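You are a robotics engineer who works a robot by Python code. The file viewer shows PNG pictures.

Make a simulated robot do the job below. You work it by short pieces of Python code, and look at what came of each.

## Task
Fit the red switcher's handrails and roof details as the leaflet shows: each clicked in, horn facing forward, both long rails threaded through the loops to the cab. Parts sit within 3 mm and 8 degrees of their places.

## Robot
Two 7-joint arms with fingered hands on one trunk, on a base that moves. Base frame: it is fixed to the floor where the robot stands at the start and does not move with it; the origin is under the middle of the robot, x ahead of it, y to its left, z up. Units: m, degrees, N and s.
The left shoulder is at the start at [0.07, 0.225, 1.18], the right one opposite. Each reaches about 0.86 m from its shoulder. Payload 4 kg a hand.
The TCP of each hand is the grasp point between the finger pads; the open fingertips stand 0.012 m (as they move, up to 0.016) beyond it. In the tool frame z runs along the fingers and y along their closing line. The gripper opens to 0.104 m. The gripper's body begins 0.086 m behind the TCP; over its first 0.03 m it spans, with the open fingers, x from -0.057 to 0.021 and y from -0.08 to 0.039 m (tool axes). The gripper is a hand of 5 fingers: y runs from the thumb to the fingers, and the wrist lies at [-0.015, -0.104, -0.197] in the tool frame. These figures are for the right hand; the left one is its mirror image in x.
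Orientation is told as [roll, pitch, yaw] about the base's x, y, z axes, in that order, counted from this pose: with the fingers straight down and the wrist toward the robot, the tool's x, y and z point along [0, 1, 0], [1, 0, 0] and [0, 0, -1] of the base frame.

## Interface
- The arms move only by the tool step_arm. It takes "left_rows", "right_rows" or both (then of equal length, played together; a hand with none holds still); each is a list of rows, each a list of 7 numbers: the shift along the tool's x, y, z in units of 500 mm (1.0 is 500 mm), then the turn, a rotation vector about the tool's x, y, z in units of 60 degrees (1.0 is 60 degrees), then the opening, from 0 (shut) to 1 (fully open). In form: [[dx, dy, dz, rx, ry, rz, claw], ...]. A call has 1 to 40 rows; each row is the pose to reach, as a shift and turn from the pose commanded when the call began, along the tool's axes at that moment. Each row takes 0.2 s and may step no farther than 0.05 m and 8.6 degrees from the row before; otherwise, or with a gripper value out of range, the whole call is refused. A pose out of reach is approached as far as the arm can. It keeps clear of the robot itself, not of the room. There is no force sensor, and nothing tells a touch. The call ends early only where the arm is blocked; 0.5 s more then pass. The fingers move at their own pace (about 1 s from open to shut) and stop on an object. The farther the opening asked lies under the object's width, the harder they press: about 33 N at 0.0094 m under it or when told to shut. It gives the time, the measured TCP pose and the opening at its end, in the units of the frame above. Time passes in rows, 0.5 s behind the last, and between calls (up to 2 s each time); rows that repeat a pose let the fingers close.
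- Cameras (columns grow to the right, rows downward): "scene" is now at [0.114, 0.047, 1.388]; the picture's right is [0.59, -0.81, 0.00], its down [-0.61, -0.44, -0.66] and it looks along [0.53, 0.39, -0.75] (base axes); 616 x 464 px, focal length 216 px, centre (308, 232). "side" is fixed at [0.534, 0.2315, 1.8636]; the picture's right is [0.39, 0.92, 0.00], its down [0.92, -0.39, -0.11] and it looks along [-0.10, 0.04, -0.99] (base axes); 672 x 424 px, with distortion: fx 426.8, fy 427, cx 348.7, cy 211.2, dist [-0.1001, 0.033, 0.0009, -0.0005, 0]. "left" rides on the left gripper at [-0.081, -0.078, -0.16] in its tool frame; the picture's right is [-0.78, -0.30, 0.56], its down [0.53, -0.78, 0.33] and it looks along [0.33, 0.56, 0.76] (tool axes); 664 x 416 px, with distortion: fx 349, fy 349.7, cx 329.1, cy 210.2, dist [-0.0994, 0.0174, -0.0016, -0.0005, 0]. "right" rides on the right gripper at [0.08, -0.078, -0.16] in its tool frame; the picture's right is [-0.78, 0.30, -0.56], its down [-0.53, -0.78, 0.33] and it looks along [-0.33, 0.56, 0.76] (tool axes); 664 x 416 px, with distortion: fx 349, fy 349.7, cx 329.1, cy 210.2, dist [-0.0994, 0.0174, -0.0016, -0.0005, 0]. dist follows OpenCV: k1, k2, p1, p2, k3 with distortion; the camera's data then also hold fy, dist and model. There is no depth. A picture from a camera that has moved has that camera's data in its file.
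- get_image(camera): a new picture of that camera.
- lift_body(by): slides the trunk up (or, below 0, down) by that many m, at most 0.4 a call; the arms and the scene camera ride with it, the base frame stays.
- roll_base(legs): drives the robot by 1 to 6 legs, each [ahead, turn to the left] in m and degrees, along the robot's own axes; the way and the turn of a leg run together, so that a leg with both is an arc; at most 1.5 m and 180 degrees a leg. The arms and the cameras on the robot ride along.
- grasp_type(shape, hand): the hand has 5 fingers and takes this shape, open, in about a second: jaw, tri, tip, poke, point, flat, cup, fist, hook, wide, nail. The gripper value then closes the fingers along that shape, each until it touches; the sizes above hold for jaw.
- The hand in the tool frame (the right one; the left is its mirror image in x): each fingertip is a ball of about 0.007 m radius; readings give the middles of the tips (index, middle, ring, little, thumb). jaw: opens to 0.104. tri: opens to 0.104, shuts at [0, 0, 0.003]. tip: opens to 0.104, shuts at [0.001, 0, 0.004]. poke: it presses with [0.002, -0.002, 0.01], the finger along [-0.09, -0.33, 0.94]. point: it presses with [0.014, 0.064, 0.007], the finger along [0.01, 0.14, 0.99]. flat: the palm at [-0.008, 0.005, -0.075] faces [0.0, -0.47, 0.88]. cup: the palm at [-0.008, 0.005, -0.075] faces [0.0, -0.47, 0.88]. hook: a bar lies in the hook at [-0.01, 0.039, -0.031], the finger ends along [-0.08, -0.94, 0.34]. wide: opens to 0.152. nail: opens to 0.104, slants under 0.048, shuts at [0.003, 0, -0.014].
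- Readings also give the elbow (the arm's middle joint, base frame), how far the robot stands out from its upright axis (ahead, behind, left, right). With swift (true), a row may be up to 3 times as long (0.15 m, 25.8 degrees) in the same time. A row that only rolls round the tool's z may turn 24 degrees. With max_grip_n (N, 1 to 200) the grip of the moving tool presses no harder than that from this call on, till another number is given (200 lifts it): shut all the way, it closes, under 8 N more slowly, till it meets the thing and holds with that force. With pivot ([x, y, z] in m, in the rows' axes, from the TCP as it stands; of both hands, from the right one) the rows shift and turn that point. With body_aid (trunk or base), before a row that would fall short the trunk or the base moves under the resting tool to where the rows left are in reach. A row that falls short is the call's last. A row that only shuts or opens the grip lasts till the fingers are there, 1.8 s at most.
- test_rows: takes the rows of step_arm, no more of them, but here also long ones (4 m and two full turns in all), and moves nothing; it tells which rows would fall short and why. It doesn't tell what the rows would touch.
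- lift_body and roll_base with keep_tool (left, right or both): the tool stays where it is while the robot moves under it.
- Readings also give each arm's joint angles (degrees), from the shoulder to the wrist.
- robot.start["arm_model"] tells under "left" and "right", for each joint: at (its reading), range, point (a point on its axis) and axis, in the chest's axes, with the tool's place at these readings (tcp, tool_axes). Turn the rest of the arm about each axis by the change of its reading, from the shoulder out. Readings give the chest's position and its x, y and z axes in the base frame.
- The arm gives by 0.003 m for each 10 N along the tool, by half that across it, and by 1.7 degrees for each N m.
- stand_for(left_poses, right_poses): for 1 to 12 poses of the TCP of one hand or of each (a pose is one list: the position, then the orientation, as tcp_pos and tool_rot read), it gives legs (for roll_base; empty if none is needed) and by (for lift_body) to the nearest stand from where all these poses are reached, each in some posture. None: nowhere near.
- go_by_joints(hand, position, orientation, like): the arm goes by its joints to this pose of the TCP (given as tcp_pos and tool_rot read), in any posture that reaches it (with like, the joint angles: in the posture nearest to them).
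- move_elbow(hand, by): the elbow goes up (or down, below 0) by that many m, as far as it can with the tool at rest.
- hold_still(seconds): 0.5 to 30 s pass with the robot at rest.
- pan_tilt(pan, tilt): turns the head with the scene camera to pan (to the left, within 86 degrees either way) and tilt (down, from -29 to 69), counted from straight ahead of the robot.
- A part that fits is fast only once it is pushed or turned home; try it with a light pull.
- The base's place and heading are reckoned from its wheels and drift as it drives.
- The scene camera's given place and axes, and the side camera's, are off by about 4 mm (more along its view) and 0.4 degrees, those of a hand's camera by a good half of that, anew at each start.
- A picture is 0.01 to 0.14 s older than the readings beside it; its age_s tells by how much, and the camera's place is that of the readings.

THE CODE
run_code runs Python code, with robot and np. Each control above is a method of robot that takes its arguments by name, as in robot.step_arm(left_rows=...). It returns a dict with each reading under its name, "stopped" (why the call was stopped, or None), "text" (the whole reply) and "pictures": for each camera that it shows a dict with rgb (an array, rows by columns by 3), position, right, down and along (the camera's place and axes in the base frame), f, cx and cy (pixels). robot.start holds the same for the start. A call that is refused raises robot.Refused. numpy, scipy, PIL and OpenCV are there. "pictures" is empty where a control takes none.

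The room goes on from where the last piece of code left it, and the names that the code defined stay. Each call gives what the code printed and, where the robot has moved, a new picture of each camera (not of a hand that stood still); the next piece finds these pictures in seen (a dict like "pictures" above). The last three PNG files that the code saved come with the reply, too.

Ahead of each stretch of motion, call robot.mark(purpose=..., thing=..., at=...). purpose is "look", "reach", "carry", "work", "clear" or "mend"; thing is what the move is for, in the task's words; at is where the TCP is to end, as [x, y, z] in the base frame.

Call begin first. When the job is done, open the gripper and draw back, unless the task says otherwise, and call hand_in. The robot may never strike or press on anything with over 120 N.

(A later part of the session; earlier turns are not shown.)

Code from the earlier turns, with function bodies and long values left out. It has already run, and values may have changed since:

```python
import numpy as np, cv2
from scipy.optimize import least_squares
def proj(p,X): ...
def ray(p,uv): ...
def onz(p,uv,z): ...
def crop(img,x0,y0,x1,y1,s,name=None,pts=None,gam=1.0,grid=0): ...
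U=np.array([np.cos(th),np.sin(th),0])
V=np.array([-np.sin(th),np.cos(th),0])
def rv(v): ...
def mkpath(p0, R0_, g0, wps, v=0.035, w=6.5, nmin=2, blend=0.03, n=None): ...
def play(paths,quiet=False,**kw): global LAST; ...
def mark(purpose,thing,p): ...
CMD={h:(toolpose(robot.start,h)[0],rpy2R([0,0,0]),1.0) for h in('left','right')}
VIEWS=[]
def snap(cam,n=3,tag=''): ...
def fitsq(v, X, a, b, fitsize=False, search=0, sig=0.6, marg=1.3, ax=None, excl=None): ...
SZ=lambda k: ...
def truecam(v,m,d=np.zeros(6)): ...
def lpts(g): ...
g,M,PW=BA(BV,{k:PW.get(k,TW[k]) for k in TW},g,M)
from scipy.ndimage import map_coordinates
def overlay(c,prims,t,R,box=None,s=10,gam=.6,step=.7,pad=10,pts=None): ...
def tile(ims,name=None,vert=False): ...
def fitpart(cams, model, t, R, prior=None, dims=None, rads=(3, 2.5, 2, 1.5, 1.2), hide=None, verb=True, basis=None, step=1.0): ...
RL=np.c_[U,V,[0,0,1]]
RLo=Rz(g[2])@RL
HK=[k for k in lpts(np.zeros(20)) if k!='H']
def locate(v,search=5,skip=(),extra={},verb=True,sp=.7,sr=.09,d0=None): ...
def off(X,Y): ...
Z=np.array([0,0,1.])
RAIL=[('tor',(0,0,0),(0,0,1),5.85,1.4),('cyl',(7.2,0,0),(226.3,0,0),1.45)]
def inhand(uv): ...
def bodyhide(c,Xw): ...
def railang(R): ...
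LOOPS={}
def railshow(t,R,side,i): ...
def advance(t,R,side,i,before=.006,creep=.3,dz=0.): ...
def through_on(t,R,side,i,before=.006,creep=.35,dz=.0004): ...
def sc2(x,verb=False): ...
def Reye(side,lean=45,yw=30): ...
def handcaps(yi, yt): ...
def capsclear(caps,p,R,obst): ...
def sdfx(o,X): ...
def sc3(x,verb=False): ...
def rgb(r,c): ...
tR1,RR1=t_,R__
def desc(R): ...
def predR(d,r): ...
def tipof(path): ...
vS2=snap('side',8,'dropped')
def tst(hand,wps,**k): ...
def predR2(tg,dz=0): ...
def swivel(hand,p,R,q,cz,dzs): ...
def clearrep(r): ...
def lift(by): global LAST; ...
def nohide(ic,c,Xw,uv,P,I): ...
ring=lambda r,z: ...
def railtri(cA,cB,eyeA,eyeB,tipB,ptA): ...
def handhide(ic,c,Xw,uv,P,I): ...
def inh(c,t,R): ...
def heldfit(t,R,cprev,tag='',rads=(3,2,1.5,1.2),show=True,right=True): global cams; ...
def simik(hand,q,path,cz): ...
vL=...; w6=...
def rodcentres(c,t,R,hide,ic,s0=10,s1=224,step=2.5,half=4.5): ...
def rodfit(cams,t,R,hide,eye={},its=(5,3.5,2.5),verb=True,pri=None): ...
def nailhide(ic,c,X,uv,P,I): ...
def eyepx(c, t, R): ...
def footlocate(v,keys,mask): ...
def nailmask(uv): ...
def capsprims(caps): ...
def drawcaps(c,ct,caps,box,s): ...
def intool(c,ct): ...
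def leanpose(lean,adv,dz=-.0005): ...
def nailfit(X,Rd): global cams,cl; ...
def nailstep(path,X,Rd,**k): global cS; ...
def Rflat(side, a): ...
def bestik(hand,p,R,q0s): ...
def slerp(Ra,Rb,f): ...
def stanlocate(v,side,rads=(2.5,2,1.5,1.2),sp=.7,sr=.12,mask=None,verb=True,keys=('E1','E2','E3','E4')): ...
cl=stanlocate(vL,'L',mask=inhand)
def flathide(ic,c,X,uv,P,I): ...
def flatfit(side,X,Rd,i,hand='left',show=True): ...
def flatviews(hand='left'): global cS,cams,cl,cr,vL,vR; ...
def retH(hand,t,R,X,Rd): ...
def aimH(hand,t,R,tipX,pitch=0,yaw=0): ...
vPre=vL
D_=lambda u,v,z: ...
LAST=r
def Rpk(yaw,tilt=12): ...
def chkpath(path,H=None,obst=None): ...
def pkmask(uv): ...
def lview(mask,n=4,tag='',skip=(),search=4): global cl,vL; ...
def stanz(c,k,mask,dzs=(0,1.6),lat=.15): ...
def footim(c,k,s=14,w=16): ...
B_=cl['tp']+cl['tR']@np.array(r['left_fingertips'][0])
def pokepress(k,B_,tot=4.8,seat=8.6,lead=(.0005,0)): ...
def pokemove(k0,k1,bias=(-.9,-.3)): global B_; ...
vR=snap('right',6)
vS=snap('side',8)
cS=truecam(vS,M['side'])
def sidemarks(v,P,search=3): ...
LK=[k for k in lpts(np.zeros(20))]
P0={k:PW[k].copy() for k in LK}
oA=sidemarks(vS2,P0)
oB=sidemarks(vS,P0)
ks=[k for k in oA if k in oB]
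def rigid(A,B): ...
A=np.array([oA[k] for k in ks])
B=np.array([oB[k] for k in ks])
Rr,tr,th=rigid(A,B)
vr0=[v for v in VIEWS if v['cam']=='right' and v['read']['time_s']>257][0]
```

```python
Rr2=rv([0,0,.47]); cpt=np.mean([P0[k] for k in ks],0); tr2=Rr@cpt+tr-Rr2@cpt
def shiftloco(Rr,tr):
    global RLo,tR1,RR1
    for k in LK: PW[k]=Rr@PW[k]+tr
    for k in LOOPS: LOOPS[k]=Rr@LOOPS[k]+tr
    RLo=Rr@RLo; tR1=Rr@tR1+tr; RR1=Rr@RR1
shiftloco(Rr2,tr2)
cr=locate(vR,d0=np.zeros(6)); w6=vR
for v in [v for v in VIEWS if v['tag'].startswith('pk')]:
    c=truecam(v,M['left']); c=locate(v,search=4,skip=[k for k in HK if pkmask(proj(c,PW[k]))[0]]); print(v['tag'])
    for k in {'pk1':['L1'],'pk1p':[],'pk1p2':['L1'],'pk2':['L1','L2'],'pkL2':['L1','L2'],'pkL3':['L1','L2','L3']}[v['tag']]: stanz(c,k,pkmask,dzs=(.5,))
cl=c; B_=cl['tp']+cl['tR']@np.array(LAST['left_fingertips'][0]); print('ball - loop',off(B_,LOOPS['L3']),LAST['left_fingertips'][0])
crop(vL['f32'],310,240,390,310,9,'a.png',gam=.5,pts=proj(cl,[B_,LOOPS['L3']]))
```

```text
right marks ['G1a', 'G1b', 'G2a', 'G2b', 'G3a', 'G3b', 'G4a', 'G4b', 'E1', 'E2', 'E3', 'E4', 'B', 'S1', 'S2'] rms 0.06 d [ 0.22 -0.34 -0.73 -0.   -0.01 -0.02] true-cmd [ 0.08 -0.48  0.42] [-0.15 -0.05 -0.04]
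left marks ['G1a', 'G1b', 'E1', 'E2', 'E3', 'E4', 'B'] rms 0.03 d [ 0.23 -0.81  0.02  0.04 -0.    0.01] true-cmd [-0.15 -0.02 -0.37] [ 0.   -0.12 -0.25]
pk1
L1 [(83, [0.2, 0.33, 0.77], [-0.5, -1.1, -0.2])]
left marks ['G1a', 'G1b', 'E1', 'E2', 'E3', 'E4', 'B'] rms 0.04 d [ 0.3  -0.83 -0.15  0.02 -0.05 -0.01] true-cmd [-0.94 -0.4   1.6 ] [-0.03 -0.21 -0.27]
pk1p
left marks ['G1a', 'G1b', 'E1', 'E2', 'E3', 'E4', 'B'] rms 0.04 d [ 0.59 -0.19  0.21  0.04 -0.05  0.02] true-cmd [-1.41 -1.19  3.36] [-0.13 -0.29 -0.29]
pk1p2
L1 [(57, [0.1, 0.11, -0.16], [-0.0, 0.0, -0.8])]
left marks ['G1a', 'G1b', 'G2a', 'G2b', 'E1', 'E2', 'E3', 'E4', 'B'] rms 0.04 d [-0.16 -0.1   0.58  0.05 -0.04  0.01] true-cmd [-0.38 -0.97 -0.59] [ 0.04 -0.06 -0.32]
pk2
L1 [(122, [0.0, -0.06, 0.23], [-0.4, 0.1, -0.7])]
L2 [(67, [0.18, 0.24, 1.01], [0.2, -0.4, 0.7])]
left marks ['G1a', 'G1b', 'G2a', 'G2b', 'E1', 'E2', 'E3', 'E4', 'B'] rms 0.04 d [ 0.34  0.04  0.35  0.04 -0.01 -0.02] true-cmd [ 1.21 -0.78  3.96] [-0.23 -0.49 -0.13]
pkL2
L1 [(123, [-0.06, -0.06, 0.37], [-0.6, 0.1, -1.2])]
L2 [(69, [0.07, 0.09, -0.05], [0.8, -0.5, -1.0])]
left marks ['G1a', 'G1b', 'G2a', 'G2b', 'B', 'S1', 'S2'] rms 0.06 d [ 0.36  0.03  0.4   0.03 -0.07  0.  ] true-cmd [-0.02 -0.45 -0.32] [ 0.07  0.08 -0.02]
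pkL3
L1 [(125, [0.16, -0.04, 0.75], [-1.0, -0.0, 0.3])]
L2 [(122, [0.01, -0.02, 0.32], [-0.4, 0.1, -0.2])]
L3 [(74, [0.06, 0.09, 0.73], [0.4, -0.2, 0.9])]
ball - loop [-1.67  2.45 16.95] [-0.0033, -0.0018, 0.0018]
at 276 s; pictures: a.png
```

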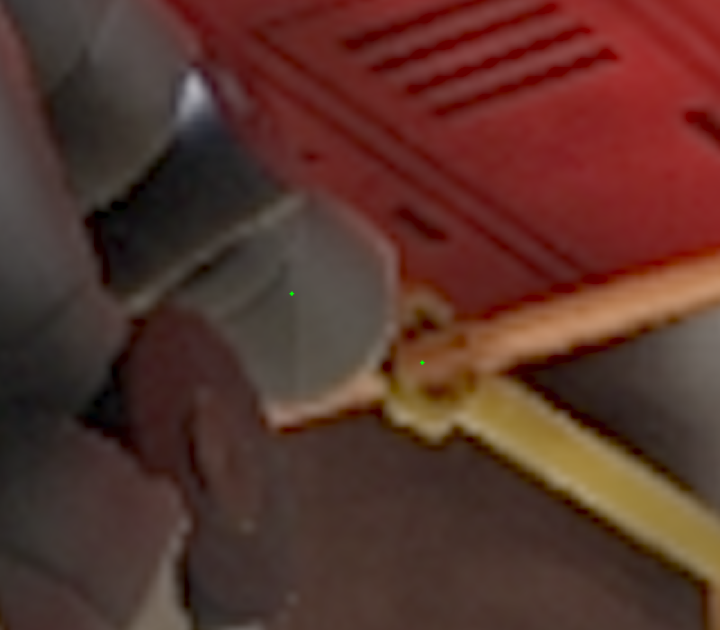

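```python
PWn={k:PW[k].copy() for k in LK}; RLn=RLo.copy()
PW.update(P0); RLo=RL.copy() if np.allclose(Rr2.T@RLn,RL,atol=2e-3) else Rr2.T@RLn
for v in [vPre]+[v for v in VIEWS if v['tag'] in('Lpress','Lpull','Lfree')]:
    c=locate(v,search=4,skip=['E1','E2','E3','E4'],verb=False); print(v['tag'],len(v['obs']))
    for k in('L1','L2','L3','L4'): stanz(c,k,inhand,dzs=(.5,))
PW.update(PWn); RLo=RLn
tile(pokepress('L3',B_,lead=(0,0)),'a.png')
```

```text
8
L1 [(114, [0.05, 0.11, -0.26], [0.4, 0.4, -1.0])]
L2 [(108, [0.03, 0.05, -0.18], [1.4, 1.5, 0.7])]
L3 [(128, [-0.05, 0.15, -0.56], [0.7, 1.4, -0.8])]
L4 [(140, [-0.03, 0.23, -0.4], [0.2, 1.2, -0.6])]
Lpress 9
L1 [(72, [0.12, -0.03, -0.04], [-0.4, -0.1, 0.4])]
L2 [(121, [-0.09, 0.03, -0.44], [0.4, 0.8, 0.2])]
L3 [(134, [-0.11, 0.1, -0.5], [0.3, 1.1, -0.2])]
L4 [(131, [-0.07, 0.14, -0.51], [0.1, 1.2, -0.9])]
Lpull 8
L1 [(102, [0.06, 0.0, -0.22], [-0.0, 0.3, 0.5])]
L2 [(122, [-0.03, 0.11, -0.58], [0.2, 0.5, 0.4])]
L3 [(136, [-0.01, 0.22, -0.57], [0.2, 0.5, -1.7])]
L4 [(129, [0.0, 0.22, -0.42], [0.2, 1.0, -0.7])]
Lfree 3
L1 [(70, [0.12, 0.09, 0.27], [-0.2, 0.0, 0.8])]
L2 [(121, [0.24, 0.25, 0.36], [-1.0, -0.2, -1.6])]
L3 [(131, [0.46, 0.47, 0.31], [-1.8, -1.4, -0.5])]
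L4 [(134, [0.51, 0.93, -0.5], [0.5, 1.3, -1.9])]
left t 277.9 uvz [184.4  58.8 937.1] err [-0.1 -0.3  2.3] [-0.07 -0.12  0.17] w 0.0 q [33, 27, -18, 82, 68, -71, -45]
left marks ['G1a', 'G1b', 'G2a', 'G2b', 'B', 'S1', 'S2'] rms 0.05 d [ 1.34 -0.44 -0.38  0.04 -0.02  0.01] true-cmd [ 0.78 -1.05  1.21] [ 0.   -0.13  0.2 ]
pressed: ball - loop [ 4.13 -6.34  4.69]
L3 [(68, [0.06, 0.08, -0.27], [0.4, -0.3, -0.9]), (63, [0.18, 0.23, 0.41], [0.9, -0.5, -0.3])]
at 278 s; pictures: scene, left, side, a.png
```

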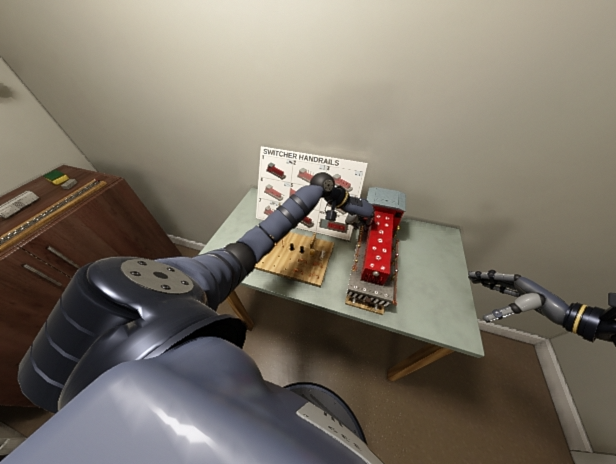

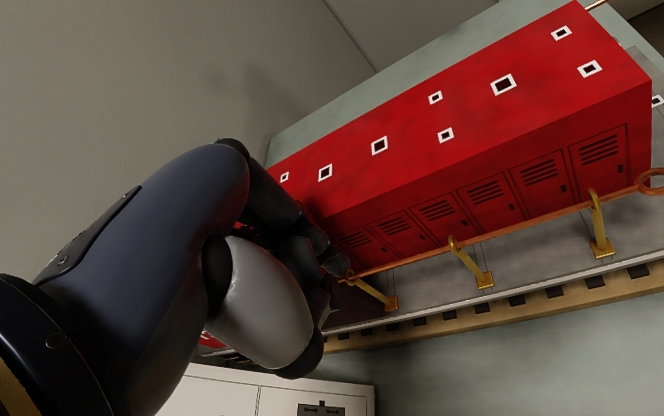

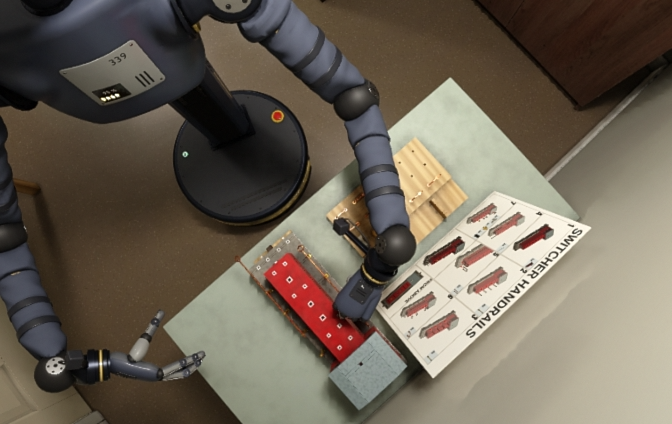

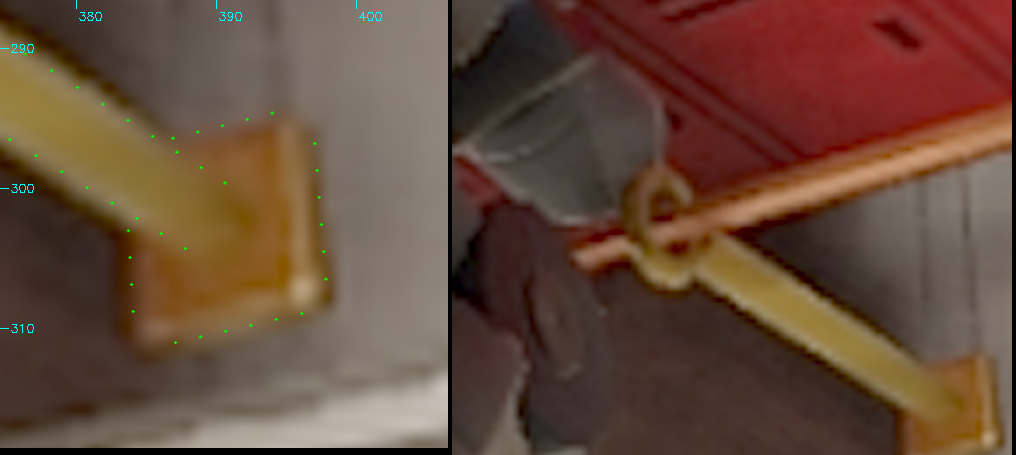

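```python
p,Rc,g=CMD['left']
r=play({'left':[(p+D_(0,0,z),Rc,g) for z in(2,5,9,12.5,14)]})
lview(pkmask,tag='pkL3b'); B_=cl['tp']+cl['tR']@np.array(r['left_fingertips'][0]); print('ball - loop',off(B_,LOOPS['L3']),r['left_fingertips'][0])
for k in('L1','L2','L3'): stanz(cl,k,pkmask)
vv=[v for v in VIEWS if v['tag']=='pkL3'][0]
tile([footim(vv['c'],'L3'),footim(cl,'L3'),crop(vL['f32'],310,240,390,310,7,gam=.5,pts=proj(cl,[B_,LOOPS['L3']]))],'a.png')
```

```text
left t 279.4 uvz [185.   59.3 948.5] err [ 0.5  0.3 -0.3] [-0.    0.    0.15] w 0.0 q [34, 28, -18, 83, 68, -72, -44]
left marks ['G1a', 'G1b', 'G2a', 'G2b', 'B', 'S1', 'S2'] rms 0.04 d [ 0.29 -0.6   0.14  0.02  0.    0.02] true-cmd [-0.56 -0.7  -0.69] [ 0.04 -0.02  0.15]
ball - loop [ 0.44 -1.57 16.67] [-0.0026, -0.0002, 0.0029]
L1 [(111, [0.19, -0.09, 0.93], [-1.1, -0.0, 0.2]), (111, [0.19, -0.09, 0.93], [-1.1, -0.0, 0.2])]
L2 [(114, [0.03, -0.03, 0.0], [-0.3, 0.1, -1.2]), (114, [0.05, -0.03, 0.04], [-0.3, 0.0, -1.3])]
L3 [(69, [-0.02, -0.02, -0.14], [-0.7, -0.4, 0.7]), (66, [0.07, 0.1, 0.31], [0.1, 0.0, -0.5])]
at 279 s; pictures: scene, left, side, a.png
```

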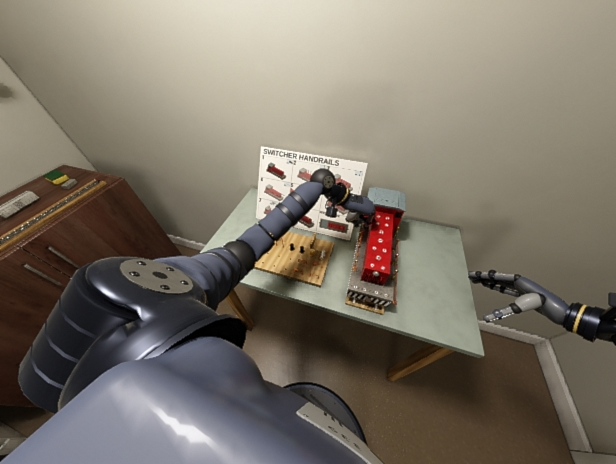

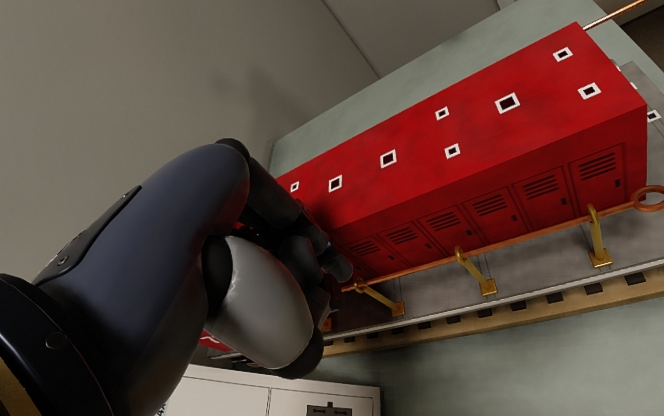

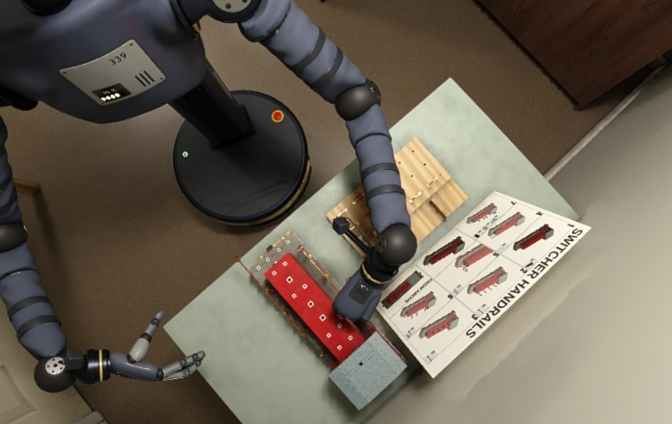

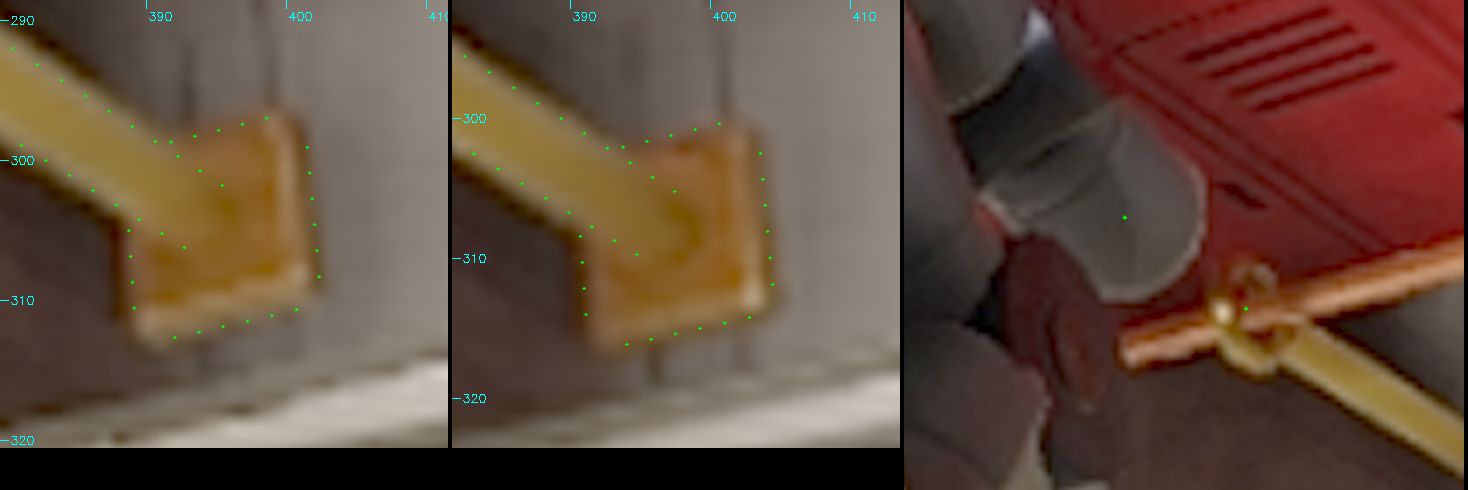

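```python
B2_=cl['tp']+cl['tR']@np.array([-.002,-.0003,.003]); print(off(B2_,LOOPS['L3']))
tile(pokepress('L3',B2_-V*.0003,tot=4.4,lead=(0,0)),'a.png')
```

```text
[ 1.   -1.33 16.56]
left t 280.8 uvz [183.8  60.9 941.1] err [0.2 0.4 4.6] [-0.07 -0.12  0.17] w 0.0 q [33, 28, -17, 82, 68, -71, -45]
left marks ['G1a', 'G1b', 'G2a', 'G2b', 'B', 'S1', 'S2'] rms 0.05 d [ 0.84 -0.92  0.32  0.03 -0.08 -0.01] true-cmd [ 0.   -0.55  3.96] [-0.08 -0.19  0.17]
pressed: ball - loop [ 1.41 -0.92  9.24]
L3 [(71, [0.07, 0.16, -0.6], [-0.4, -0.9, 0.6]), (60, [0.24, 0.3, 0.1], [1.0, -0.2, 0.2])]
at 281 s; pictures: scene, left, side, a.png
```

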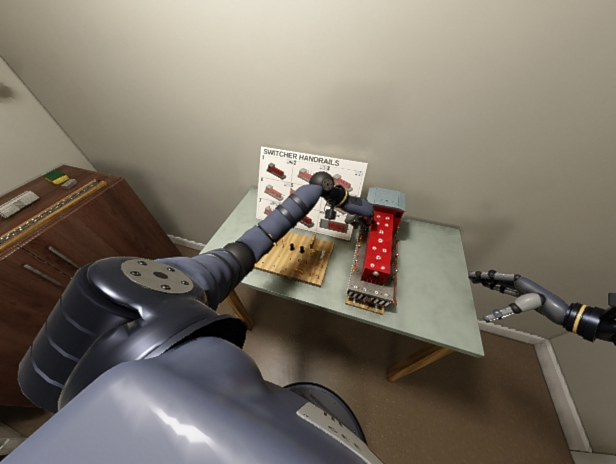

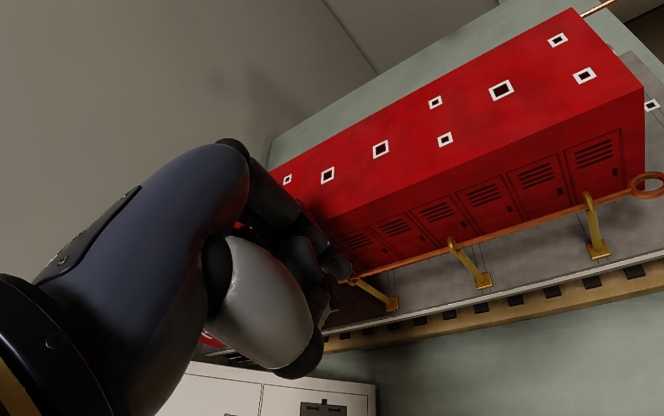

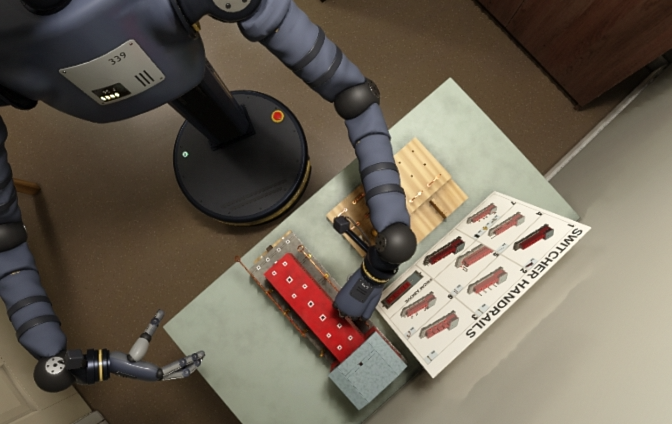

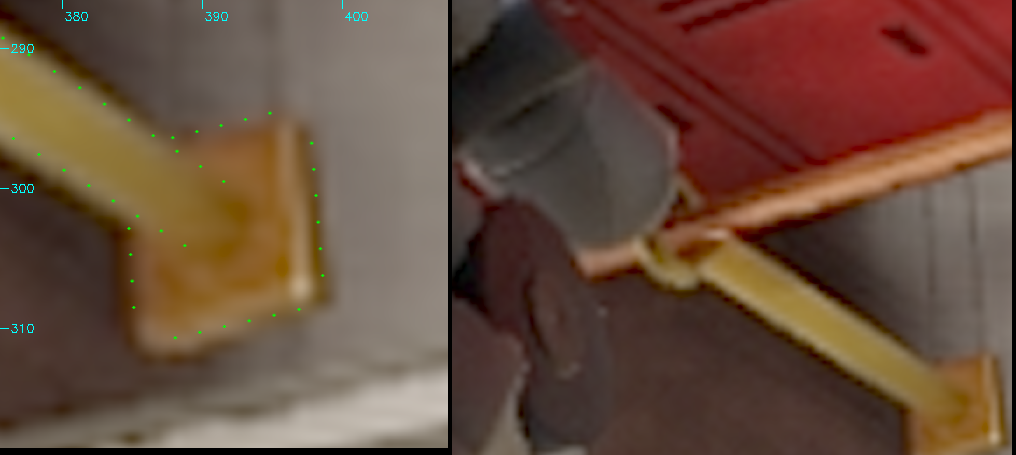

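```python
def eyefit(c,side,u0,mask,rolls=(-40,-20,0,20,40),verb=True):
    C=LOOPS[side+'1']; best=[]
    for du in(-3,0,3):
      for ro in rolls:
        t0=C+RLo[:,0]*(u0+du-61.2)/1000-Z*.0012
        t,R,_=fitpart([c],[RAIL[0],('cyl',(7.2,0,0),(55,0,0),1.45)],t0,RLo@rv([ro,0,0]),rads=(3,2,1.5,1.2),verb=False,step=1.,hide=lambda ic,c,X,uv,P,I:mask(uv)|bodyhide(c,X),prior=lambda a,b:np.r_[(RLo.T@(a-t0))[1:]*1000/[.5,.3],railang(b)[1:]/.2]); best.append((FITQ,t,R))
    q,t,R=max(best,key=lambda a:a[0])
    if verb: print('eye - loop1',(RLo.T@(t-C)*1000).round(1),'roll %.1f'%railang(R)[0],'q',round(q))
    return t,R
vv=[v for v in VIEWS if v['tag']=='pkL2'][0]; tL1,RL1=eyefit(vv['c'],'L',41,pkmask)
PK=np.array([-.002,-.0003,.003])
p,Rc,g=CMD['left']; ph=tL1+Z*.018-Rc@PK+D_(.3,.6,.4)
path=[(p+Z*z/1000,Rc,g) for z in(2,5,9)]+mkpath(p+Z*.009,Rc,g,[(p+Z*.017-U*.005,Rc,g),(ph+Z*.005+U*.005,Rc,g),(ph,Rc,g)],v=.03,blend=.008)
mark('work',"lay the left long rail's eye flat and slide the rail to the cab",ph-Z*.012+U*.01)
r=play({'left':path}); lview(pkmask,tag='pkeye'); B_=cl['tp']+cl['tR']@np.array(r['left_fingertips'][0])
stanz(cl,'L1',pkmask); tL1,RL1=eyefit(cl,'L',41,pkmask); print('ball - eye',off(B_,tL1),r['left_fingertips'][0])
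tile([footim(cl,'L1'),overlay(cl,RAIL,tL1,RL1,box=(310,240,400,320),s=7,gam=.5,step=1.5,pts=proj(cl,B_))],'a.png')
```

```text
eye - loop1 [-22.1   0.8  -1.4] roll 20.6 q 91
left t 283.2 uvz [ 40.5  59.6 948.3] err [-0.5 -0.5 -0.3] [0.07 0.12 0.13] w 0.0 q [12, 33, -15, 116, 60, -71, -27]
left marks ['G1a', 'G1b', 'E1', 'E2', 'E3', 'E4'] rms 0.05 d [ 0.77 -0.15 -0.46  0.02 -0.07  0.03] true-cmd [-0.33 -0.82 -1.02] [0.11 0.02 0.14]
L1 [(61, [0.1, 0.13, -0.12], [0.4, 0.3, -0.3]), (61, [0.1, 0.13, -0.12], [0.4, 0.3, -0.3])]
Traceback (most recent call last):
  File "code171", line 16, in <module>
    stanz(cl,'L1',pkmask); tL1,RL1=eyefit(cl,'L',41,pkmask); print('ball - eye',off(B_,tL1),r['left_fingertips'][0])
                                   ~~~~~~^^^^^^^^^^^^^^^^^^
  File "code171", line 6, in eyefit
    t,R,_=fitpart([c],[RAIL[0],('cyl',(7.2,0,0),(55,0,0),1.45)],t0,RLo@rv([ro,0,0]),rads=(3,2,1.5,1.2),verb=False,step=1.,hide=lambda ic,c,X,uv,P,I:mask(uv)|bodyhide(c,X),prior=lambda a,b:np.r_[(RLo.T@(a-t0))[1:]*1000/[.5,.3],railang(b)[1:]/.2]); best.append((FITQ,t,R))
          ~~~~~~~^^^^^^^^^^^^^^^^^^^^^^^^^^^^^^^^^^^^^^^^^^^^^^^^^^^^^^^^^^^^^^^^^^^^^^^^^^^^^^^^^^^^^^^^^^^^^^^^^^^^^^^^^^^^^^^^^^^^^^^^^^^^^^^^^^^^^^^^^^^^^^^^^^^^^^^^^^^^^^^^^^^^^^^^^^^^^^^^^^^^^^^^^^^^^^^^^^^^^^^^^^^^^^^^^^^^^^^^^^^^^^^^^^^^
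ValueError: need at least one array to concatenate
at 283 s; pictures: scene, left, side
```

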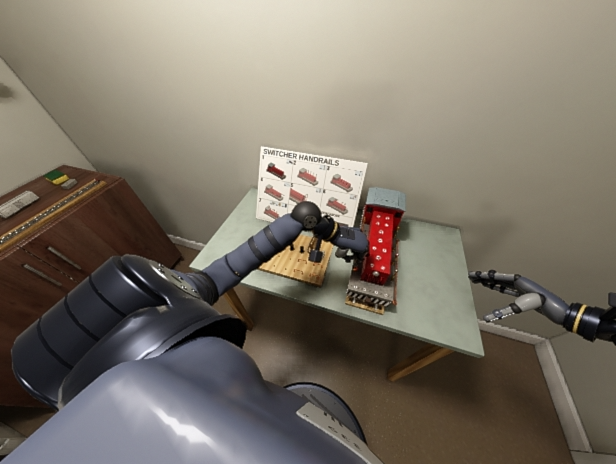

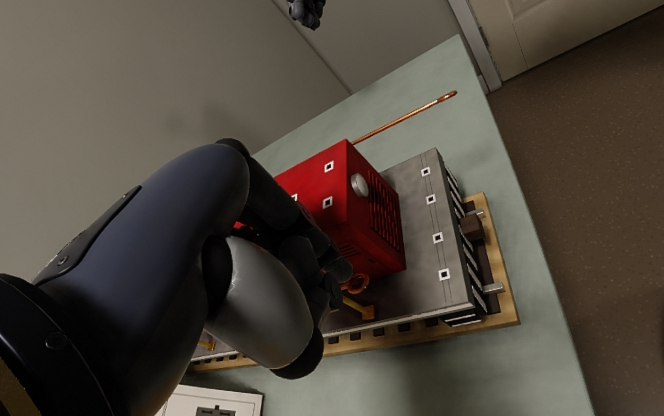

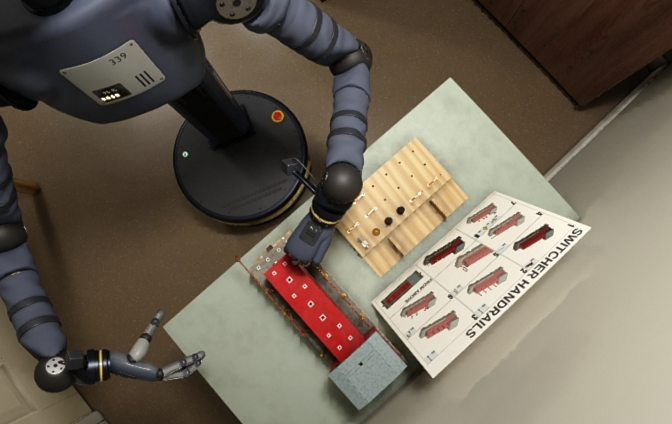

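```python
PKM=cv2.fillPoly(np.zeros((416,664),np.uint8),[np.array([(0,270),(30,280),(150,170),(215,137),(245,137),(300,190),(325,225),(340,250),(351,260),(355,270),(351,280),(343,285),(345,305),(338,315),(326,335),(326,352),(305,380),(262,378),(203,335),(185,370),(158,416),(0,416)],np.int32)],1)>0
tL1,RL1=eyefit(cl,'L',39,pkmask); print('ball - eye',off(B_,tL1),LAST['left_fingertips'][0])
tile([footim(cl,'L1'),overlay(cl,RAIL,tL1,RL1,box=(320,245,390,310),s=9,gam=.5,step=1.5,pts=proj(cl,B_))],'a.png')
```

```text
eye - loop1 [-22.    0.9  -1.4] roll 17.2 q 45
ball - eye [-0.17 -0.06 17.51] [-0.002, -0.0005, 0.0028]
at 283 s; pictures: a.png
```

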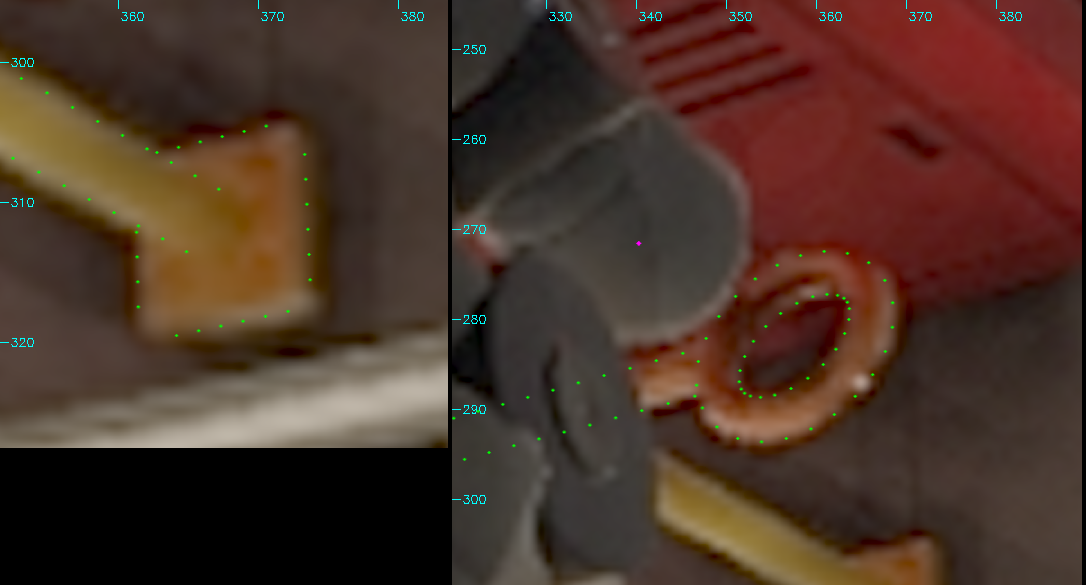

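```python
p,Rc,g=CMD['left']; Ul=RLo[:,0]
e=(tL1-B_)*[1,1,0]-V*.0004; pd=p+e-Z*.0135
path=[(p+e-Z*z/1000,Rc,g) for z in(2.5,6.5,10,12.2,13.5)]+[(pd+Ul*d/1000,Rc,g) for d in(1,3.5,6.5,9.3,11.2,11.9)]
r=play({'left':path}); lview(pkmask,tag='pkeye2'); B_=cl['tp']+cl['tR']@np.array(r['left_fingertips'][0])
print('ball - loop1',(RLo.T@(B_-LOOPS['L1'])*1000).round(1),r['left_fingertips'][0])
t_,R__=eyefit(cl,'L',50,pkmask,rolls=(-10,10))
vS=snap('side',6); cS=truecam(vS,M['side'])
tile([overlay(cl,RAIL,t_,R__,box=(315,245,385,310),s=9,gam=.5,step=1.5,pts=proj(cl,B_)),overlay(cS,RAIL,t_,R__,box=(350,305,385,340),s=16,step=5)],'a.png')
```

```text
left t 285.9 uvz [ 52.7  58.6 936. ] err [-0.3 -1.2  0.9] [0.07 0.12 0.13] w 0.0 q [13, 32, -15, 112, 61, -70, -30]
left marks ['G1a', 'G1b', 'E1', 'E2', 'E3', 'E4'] rms 0.04 d [ 0.61 -0.02 -0.32  0.05 -0.07 -0.01] true-cmd [-0.56 -0.97  0.43] [ 0.1  -0.01  0.14]
ball - loop1 [-10.3   0.    4.6] [-0.002, -0.0001, 0.0024]
eye - loop1 [-14.1  -0.4  -1.1] roll -1.1 q 17
at 286 s; pictures: scene, left, side, a.png
```

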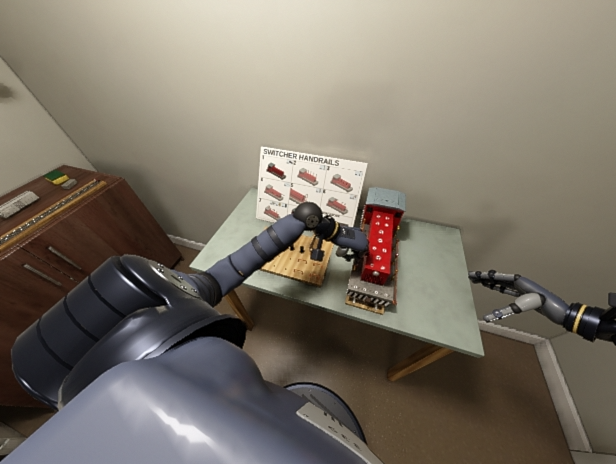

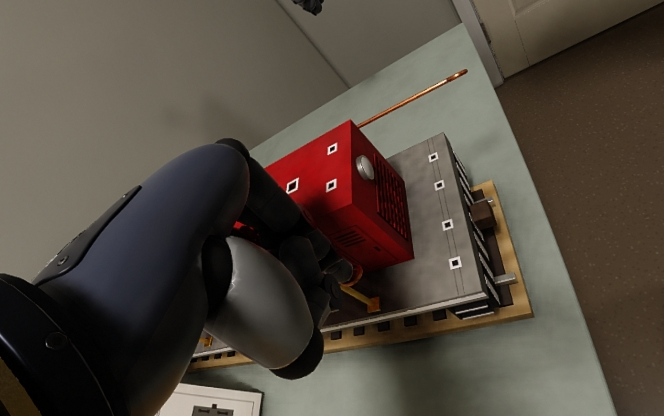

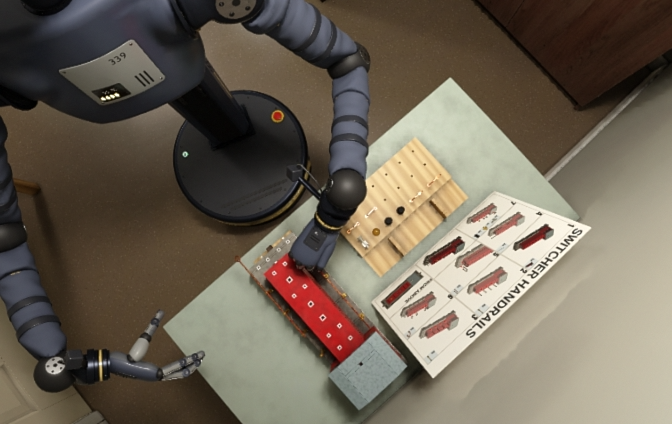

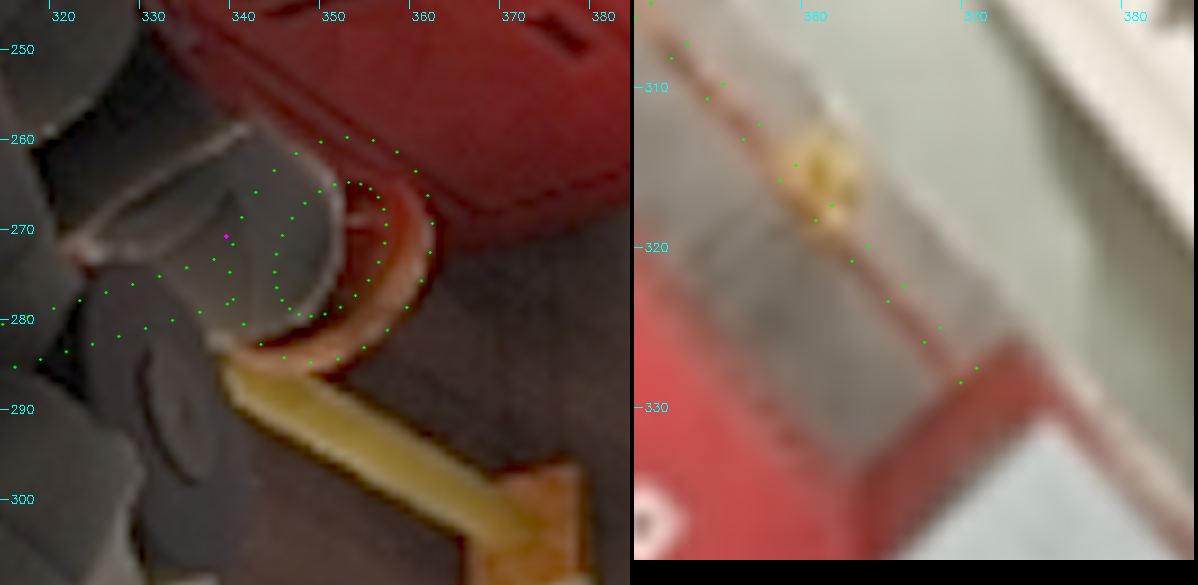

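```python
def arcfit(c,side,pts,u0,ro0=0,dv=0.,dz=-1.35):
    # pts: pixels on the ring's outer outline
    C=LOOPS[side+'1']; pts=np.array(pts,float); th=np.radians(np.arange(0,360,2))
    def f(x):
        t=C+RLo@np.array([x[0],dv+x[2],dz])/1000; R=RLo@rv([x[1],0,0]); X=t+(.00585*np.c_[np.cos(th),np.sin(th),0*th])@R.T
        rr=ray(c,pts); D=X[None]-c['position']; d=np.linalg.norm(np.cross(D,rr[:,None]),axis=2).min(1); return np.r_[(d*1000-1.4)/.15,x[2]/.3]
    s=least_squares(f,[u0,ro0,0]); print('u, roll, v',s.x.round(1),'res',(s.fun[:-1]*.15).round(1)); return s.x
def outline(c,cen,angs,r0=7,r1=17):
    S=c['f32']; out=[]
    for a in np.radians(angs):
        rr=np.arange(r0,r1,.1); Q=np.array(cen)+np.outer(rr,[np.cos(a),np.sin(a)]); g_=map_coordinates(S[...,1],[Q[:,1],Q[:,0]],order=3); i=g_.argmax(); lo=g_[i:].min(); j=i+np.argmax(g_[i:]<(g_[i]*.4+lo*.6)); out.append(Q[j])
    return np.array(out)
pts=outline(cl,(350,273),[-25,-10,10,30,50,70,90]); x=arcfit(cl,'L',pts,-13,10)
t_=LOOPS['L1']+RLo@np.array([x[0],x[2],-1.35])/1000
tile([overlay(cl,RAIL,t_,RLo@rv([x[1],0,0]),box=(325,250,375,295),s=14,gam=.5,step=1.,pts=pts)],'a.png')
vv=[v for v in VIEWS if v['tag']=='pkeye'][0]; pts=outline(vv['c'],(357.5,283),[-80,-55,-25,-10,10,30,50,70,90,120],r0=5,r1=14); arcfit(vv['c'],'L',pts,-22,15)
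```

```text
u, roll, v [-13.8   7.4   0.3] res [-0.2  0.2  0.1 -0.  -0.  -0.1  0.1]
u, roll, v [-22.5   9.7   0.1] res [ 0.3 -1.  -0.1 -0.  -0.1  0.1 -0.3  0.   0.2  0.7]
at 286 s; pictures: a.png
```

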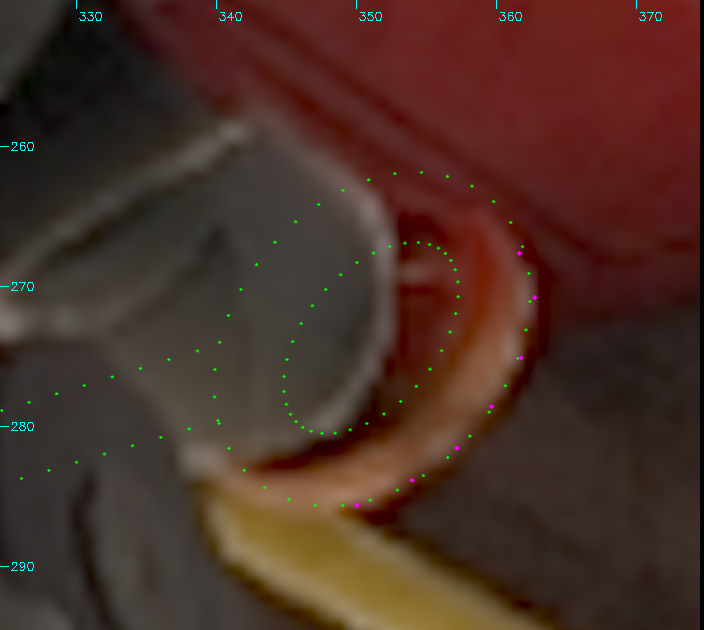

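```python
p,Rc,g=CMD['left']; o=RLo.T@(B_-LOOPS['L1'])*1000
def at(u,z,v=0): return (p+RLo@np.array([u-o[0],v-o[1],z-o[2]])/1000,Rc,g)
path=[at(-12.3,4.6),at(-13.8,3.6),at(-13.8,2.9),at(-13.8,4.5),at(-14.5,8.5),at(-19,11.5),at(-26,10.5),at(-30.5,6),at(-31.5,1),at(-31,-1.6)]
r=play({'left':path}); lview(pkmask,tag='pkeye3'); B_=cl['tp']+cl['tR']@np.array(r['left_fingertips'][0])
print('ball - loop1',(RLo.T@(B_-LOOPS['L1'])*1000).round(1),r['left_fingertips'][0])
crop(vL['f32'],290,235,390,320,8,'a.png',gam=.5,grid=10,pts=proj(cl,[B_,LOOPS['L1']+RLo@np.array([-13.8,0,-1.3])/1000]))
vS=snap('side',6); cS=truecam(vS,M['side']); vC=snap('scene',6)
```

```text
left t 288.4 uvz [ 31.7  60.4 929.5] err [-0.7  0.8  0.6] [0.17 0.15 0.13] w 0.0 q [9, 32, -15, 116, 59, -69, -28]
left marks ['G1b', 'E1', 'E2', 'E3', 'E4'] rms 0.05 d [ 1.06 -0.63  0.11  0.03 -0.06 -0.  ] true-cmd [-0.87 -0.68 -0.71] [0.11 0.06 0.12]
ball - loop1 [-32.    1.   -3.9] [-0.0025, -0.0012, 0.0034]
at 288 s; pictures: scene, left, side, a.png
```

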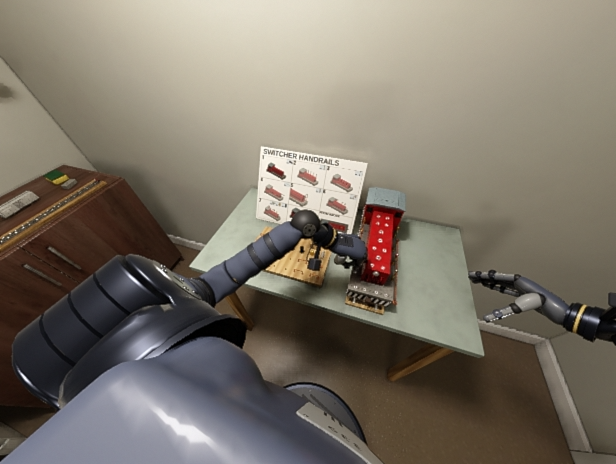

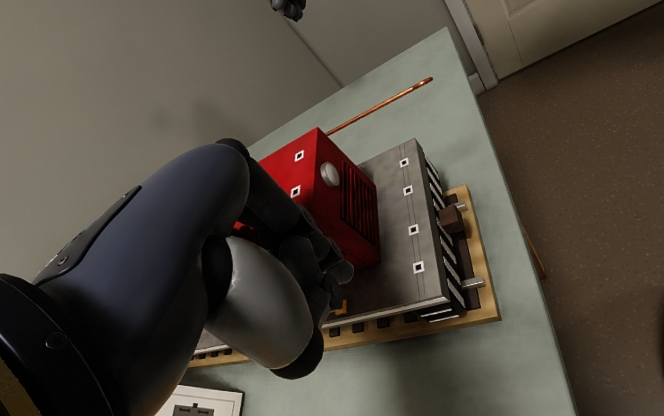

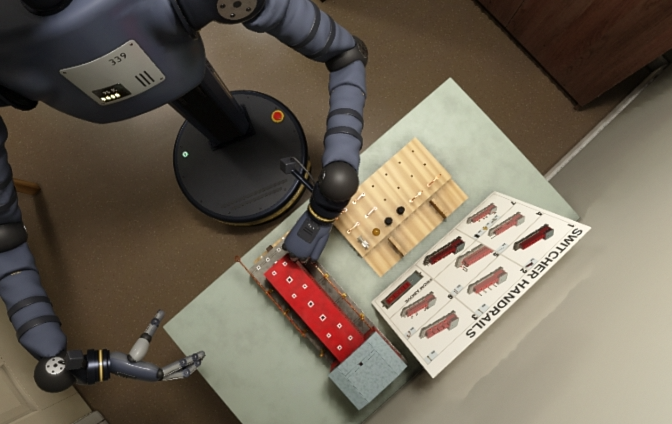

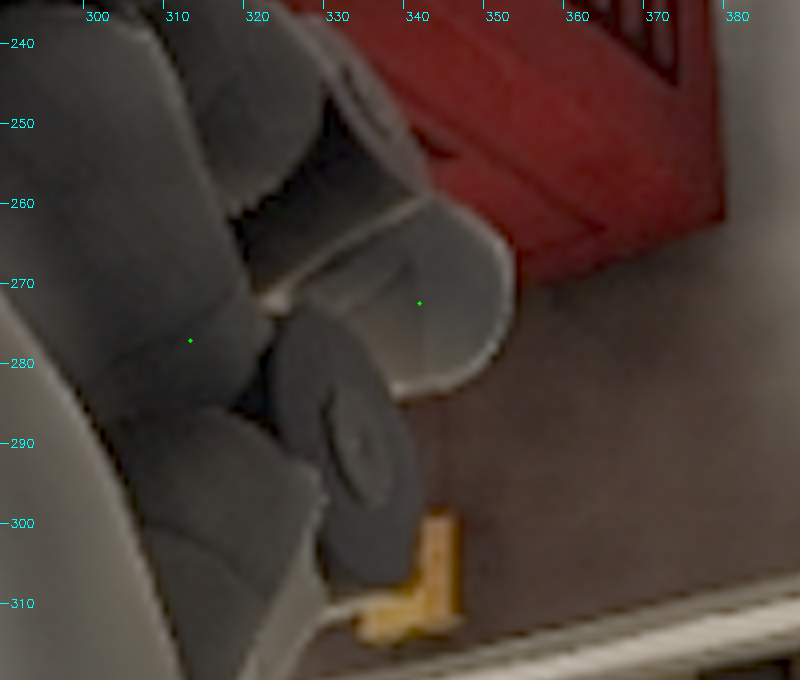

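```python
p,Rc,g=CMD['left']; o=RLo.T@(B_-LOOPS['L1'])*1000
path=[at(-30.5,-2),at(-28,-1.4),at(-25.8,-1.4),at(-24,-1.4),at(-23,-1.4),at(-23,-1.4)]
r=play({'left':path}); lview(pkmask,tag='pkeye4'); B_=cl['tp']+cl['tR']@np.array(r['left_fingertips'][0])
print('ball - loop1',(RLo.T@(B_-LOOPS['L1'])*1000).round(1),r['left_fingertips'][0])
```

```text
left t 290.1 uvz [ 38.7  57.5 932.7] err [-2.6 -1.2  1.2] [-0.1  -0.03  0.15] w 0.0 q [11, 32, -15, 114, 60, -69, -29]
left marks ['G1a', 'G1b', 'E1', 'E2', 'E3', 'E4'] rms 0.04 d [ 0.52  0.55 -0.42  0.04  0.02 -0.02] true-cmd [-2.42 -0.05  0.37] [-0.01 -0.01  0.06]
ball - loop1 [-23.6  -0.3   0.4] [-0.0018, 0.0001, 0.0029]
at 290 s; pictures: scene, left, side
```

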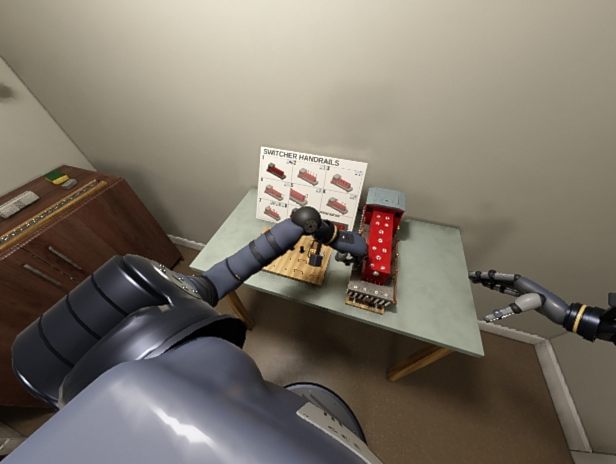

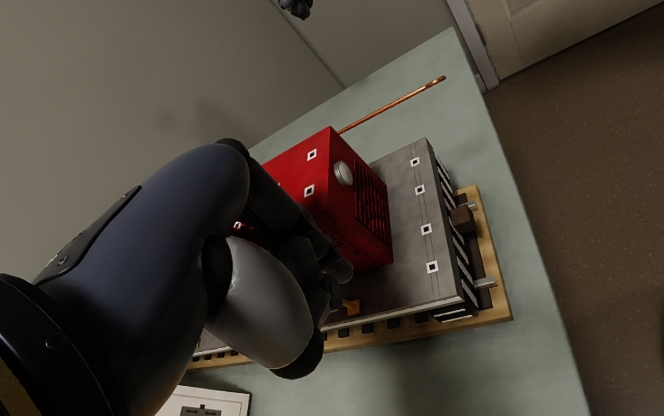

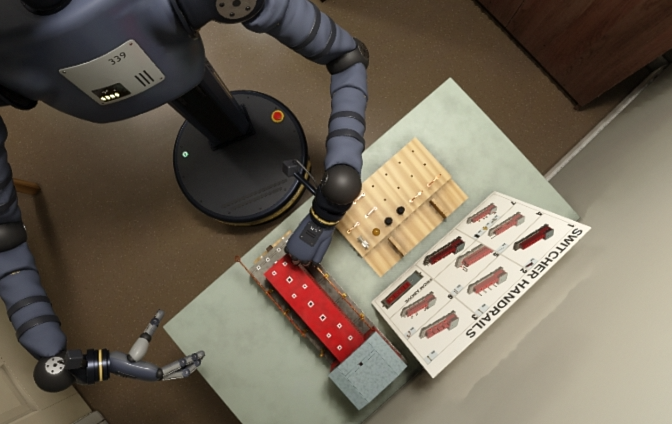

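```python
p,Rc,g=CMD['left']; pe=p+D_(0,0,48)
mark('clear','left long rail',pe)
r=play({'left':[(p+D_(*d),Rc,g) for d in[(-2,0,0),(-4.5,0,.5),(-5.5,0,5),(-5,0,15),(-3,0,28),(-1,0,40),(0,0,46),(0,0,48)]]})
lview(pkmask,n=6,tag='pkeye5'); tL1,RL1=eyefit(cl,'L',50,pkmask); stanz(cl,'L1',pkmask)
q=proj(cl,tL1)[0]; tile([overlay(cl,RAIL,tL1,RL1,box=np.r_[q-[25,20],q+[25,25]],s=13,gam=.5,step=1.5),crop(vL['f32'],*np.r_[q-[25,20],q+[25,25]],13,gam=.5)],'a.png')
```

```text
left t 292.0 uvz [ 41.1  59.9 979. ] err [-0.3  1.2 -0.5] [-0.03  0.09  0.23] w 0.0 q [15, 33, -14, 118, 61, -75, -23]
left marks ['G1a', 'G1b', 'E1', 'E2', 'E3', 'E4'] rms 0.04 d [ 1.03 -0.7   0.24  0.05 -0.06 -0.03] true-cmd [ 0.33 -0.24 -0.95] [ 0.05 -0.01  0.13]
eye - loop1 [-11.5   0.8  -1.3] roll 14.1 q 63
L1 [(113, [0.1, 0.2, 0.01], [-0.1, 0.0, -0.8]), (107, [0.06, 0.11, 0.01], [0.1, 1.3, -0.5])]
at 292 s; pictures: scene, left, side, a.png
```

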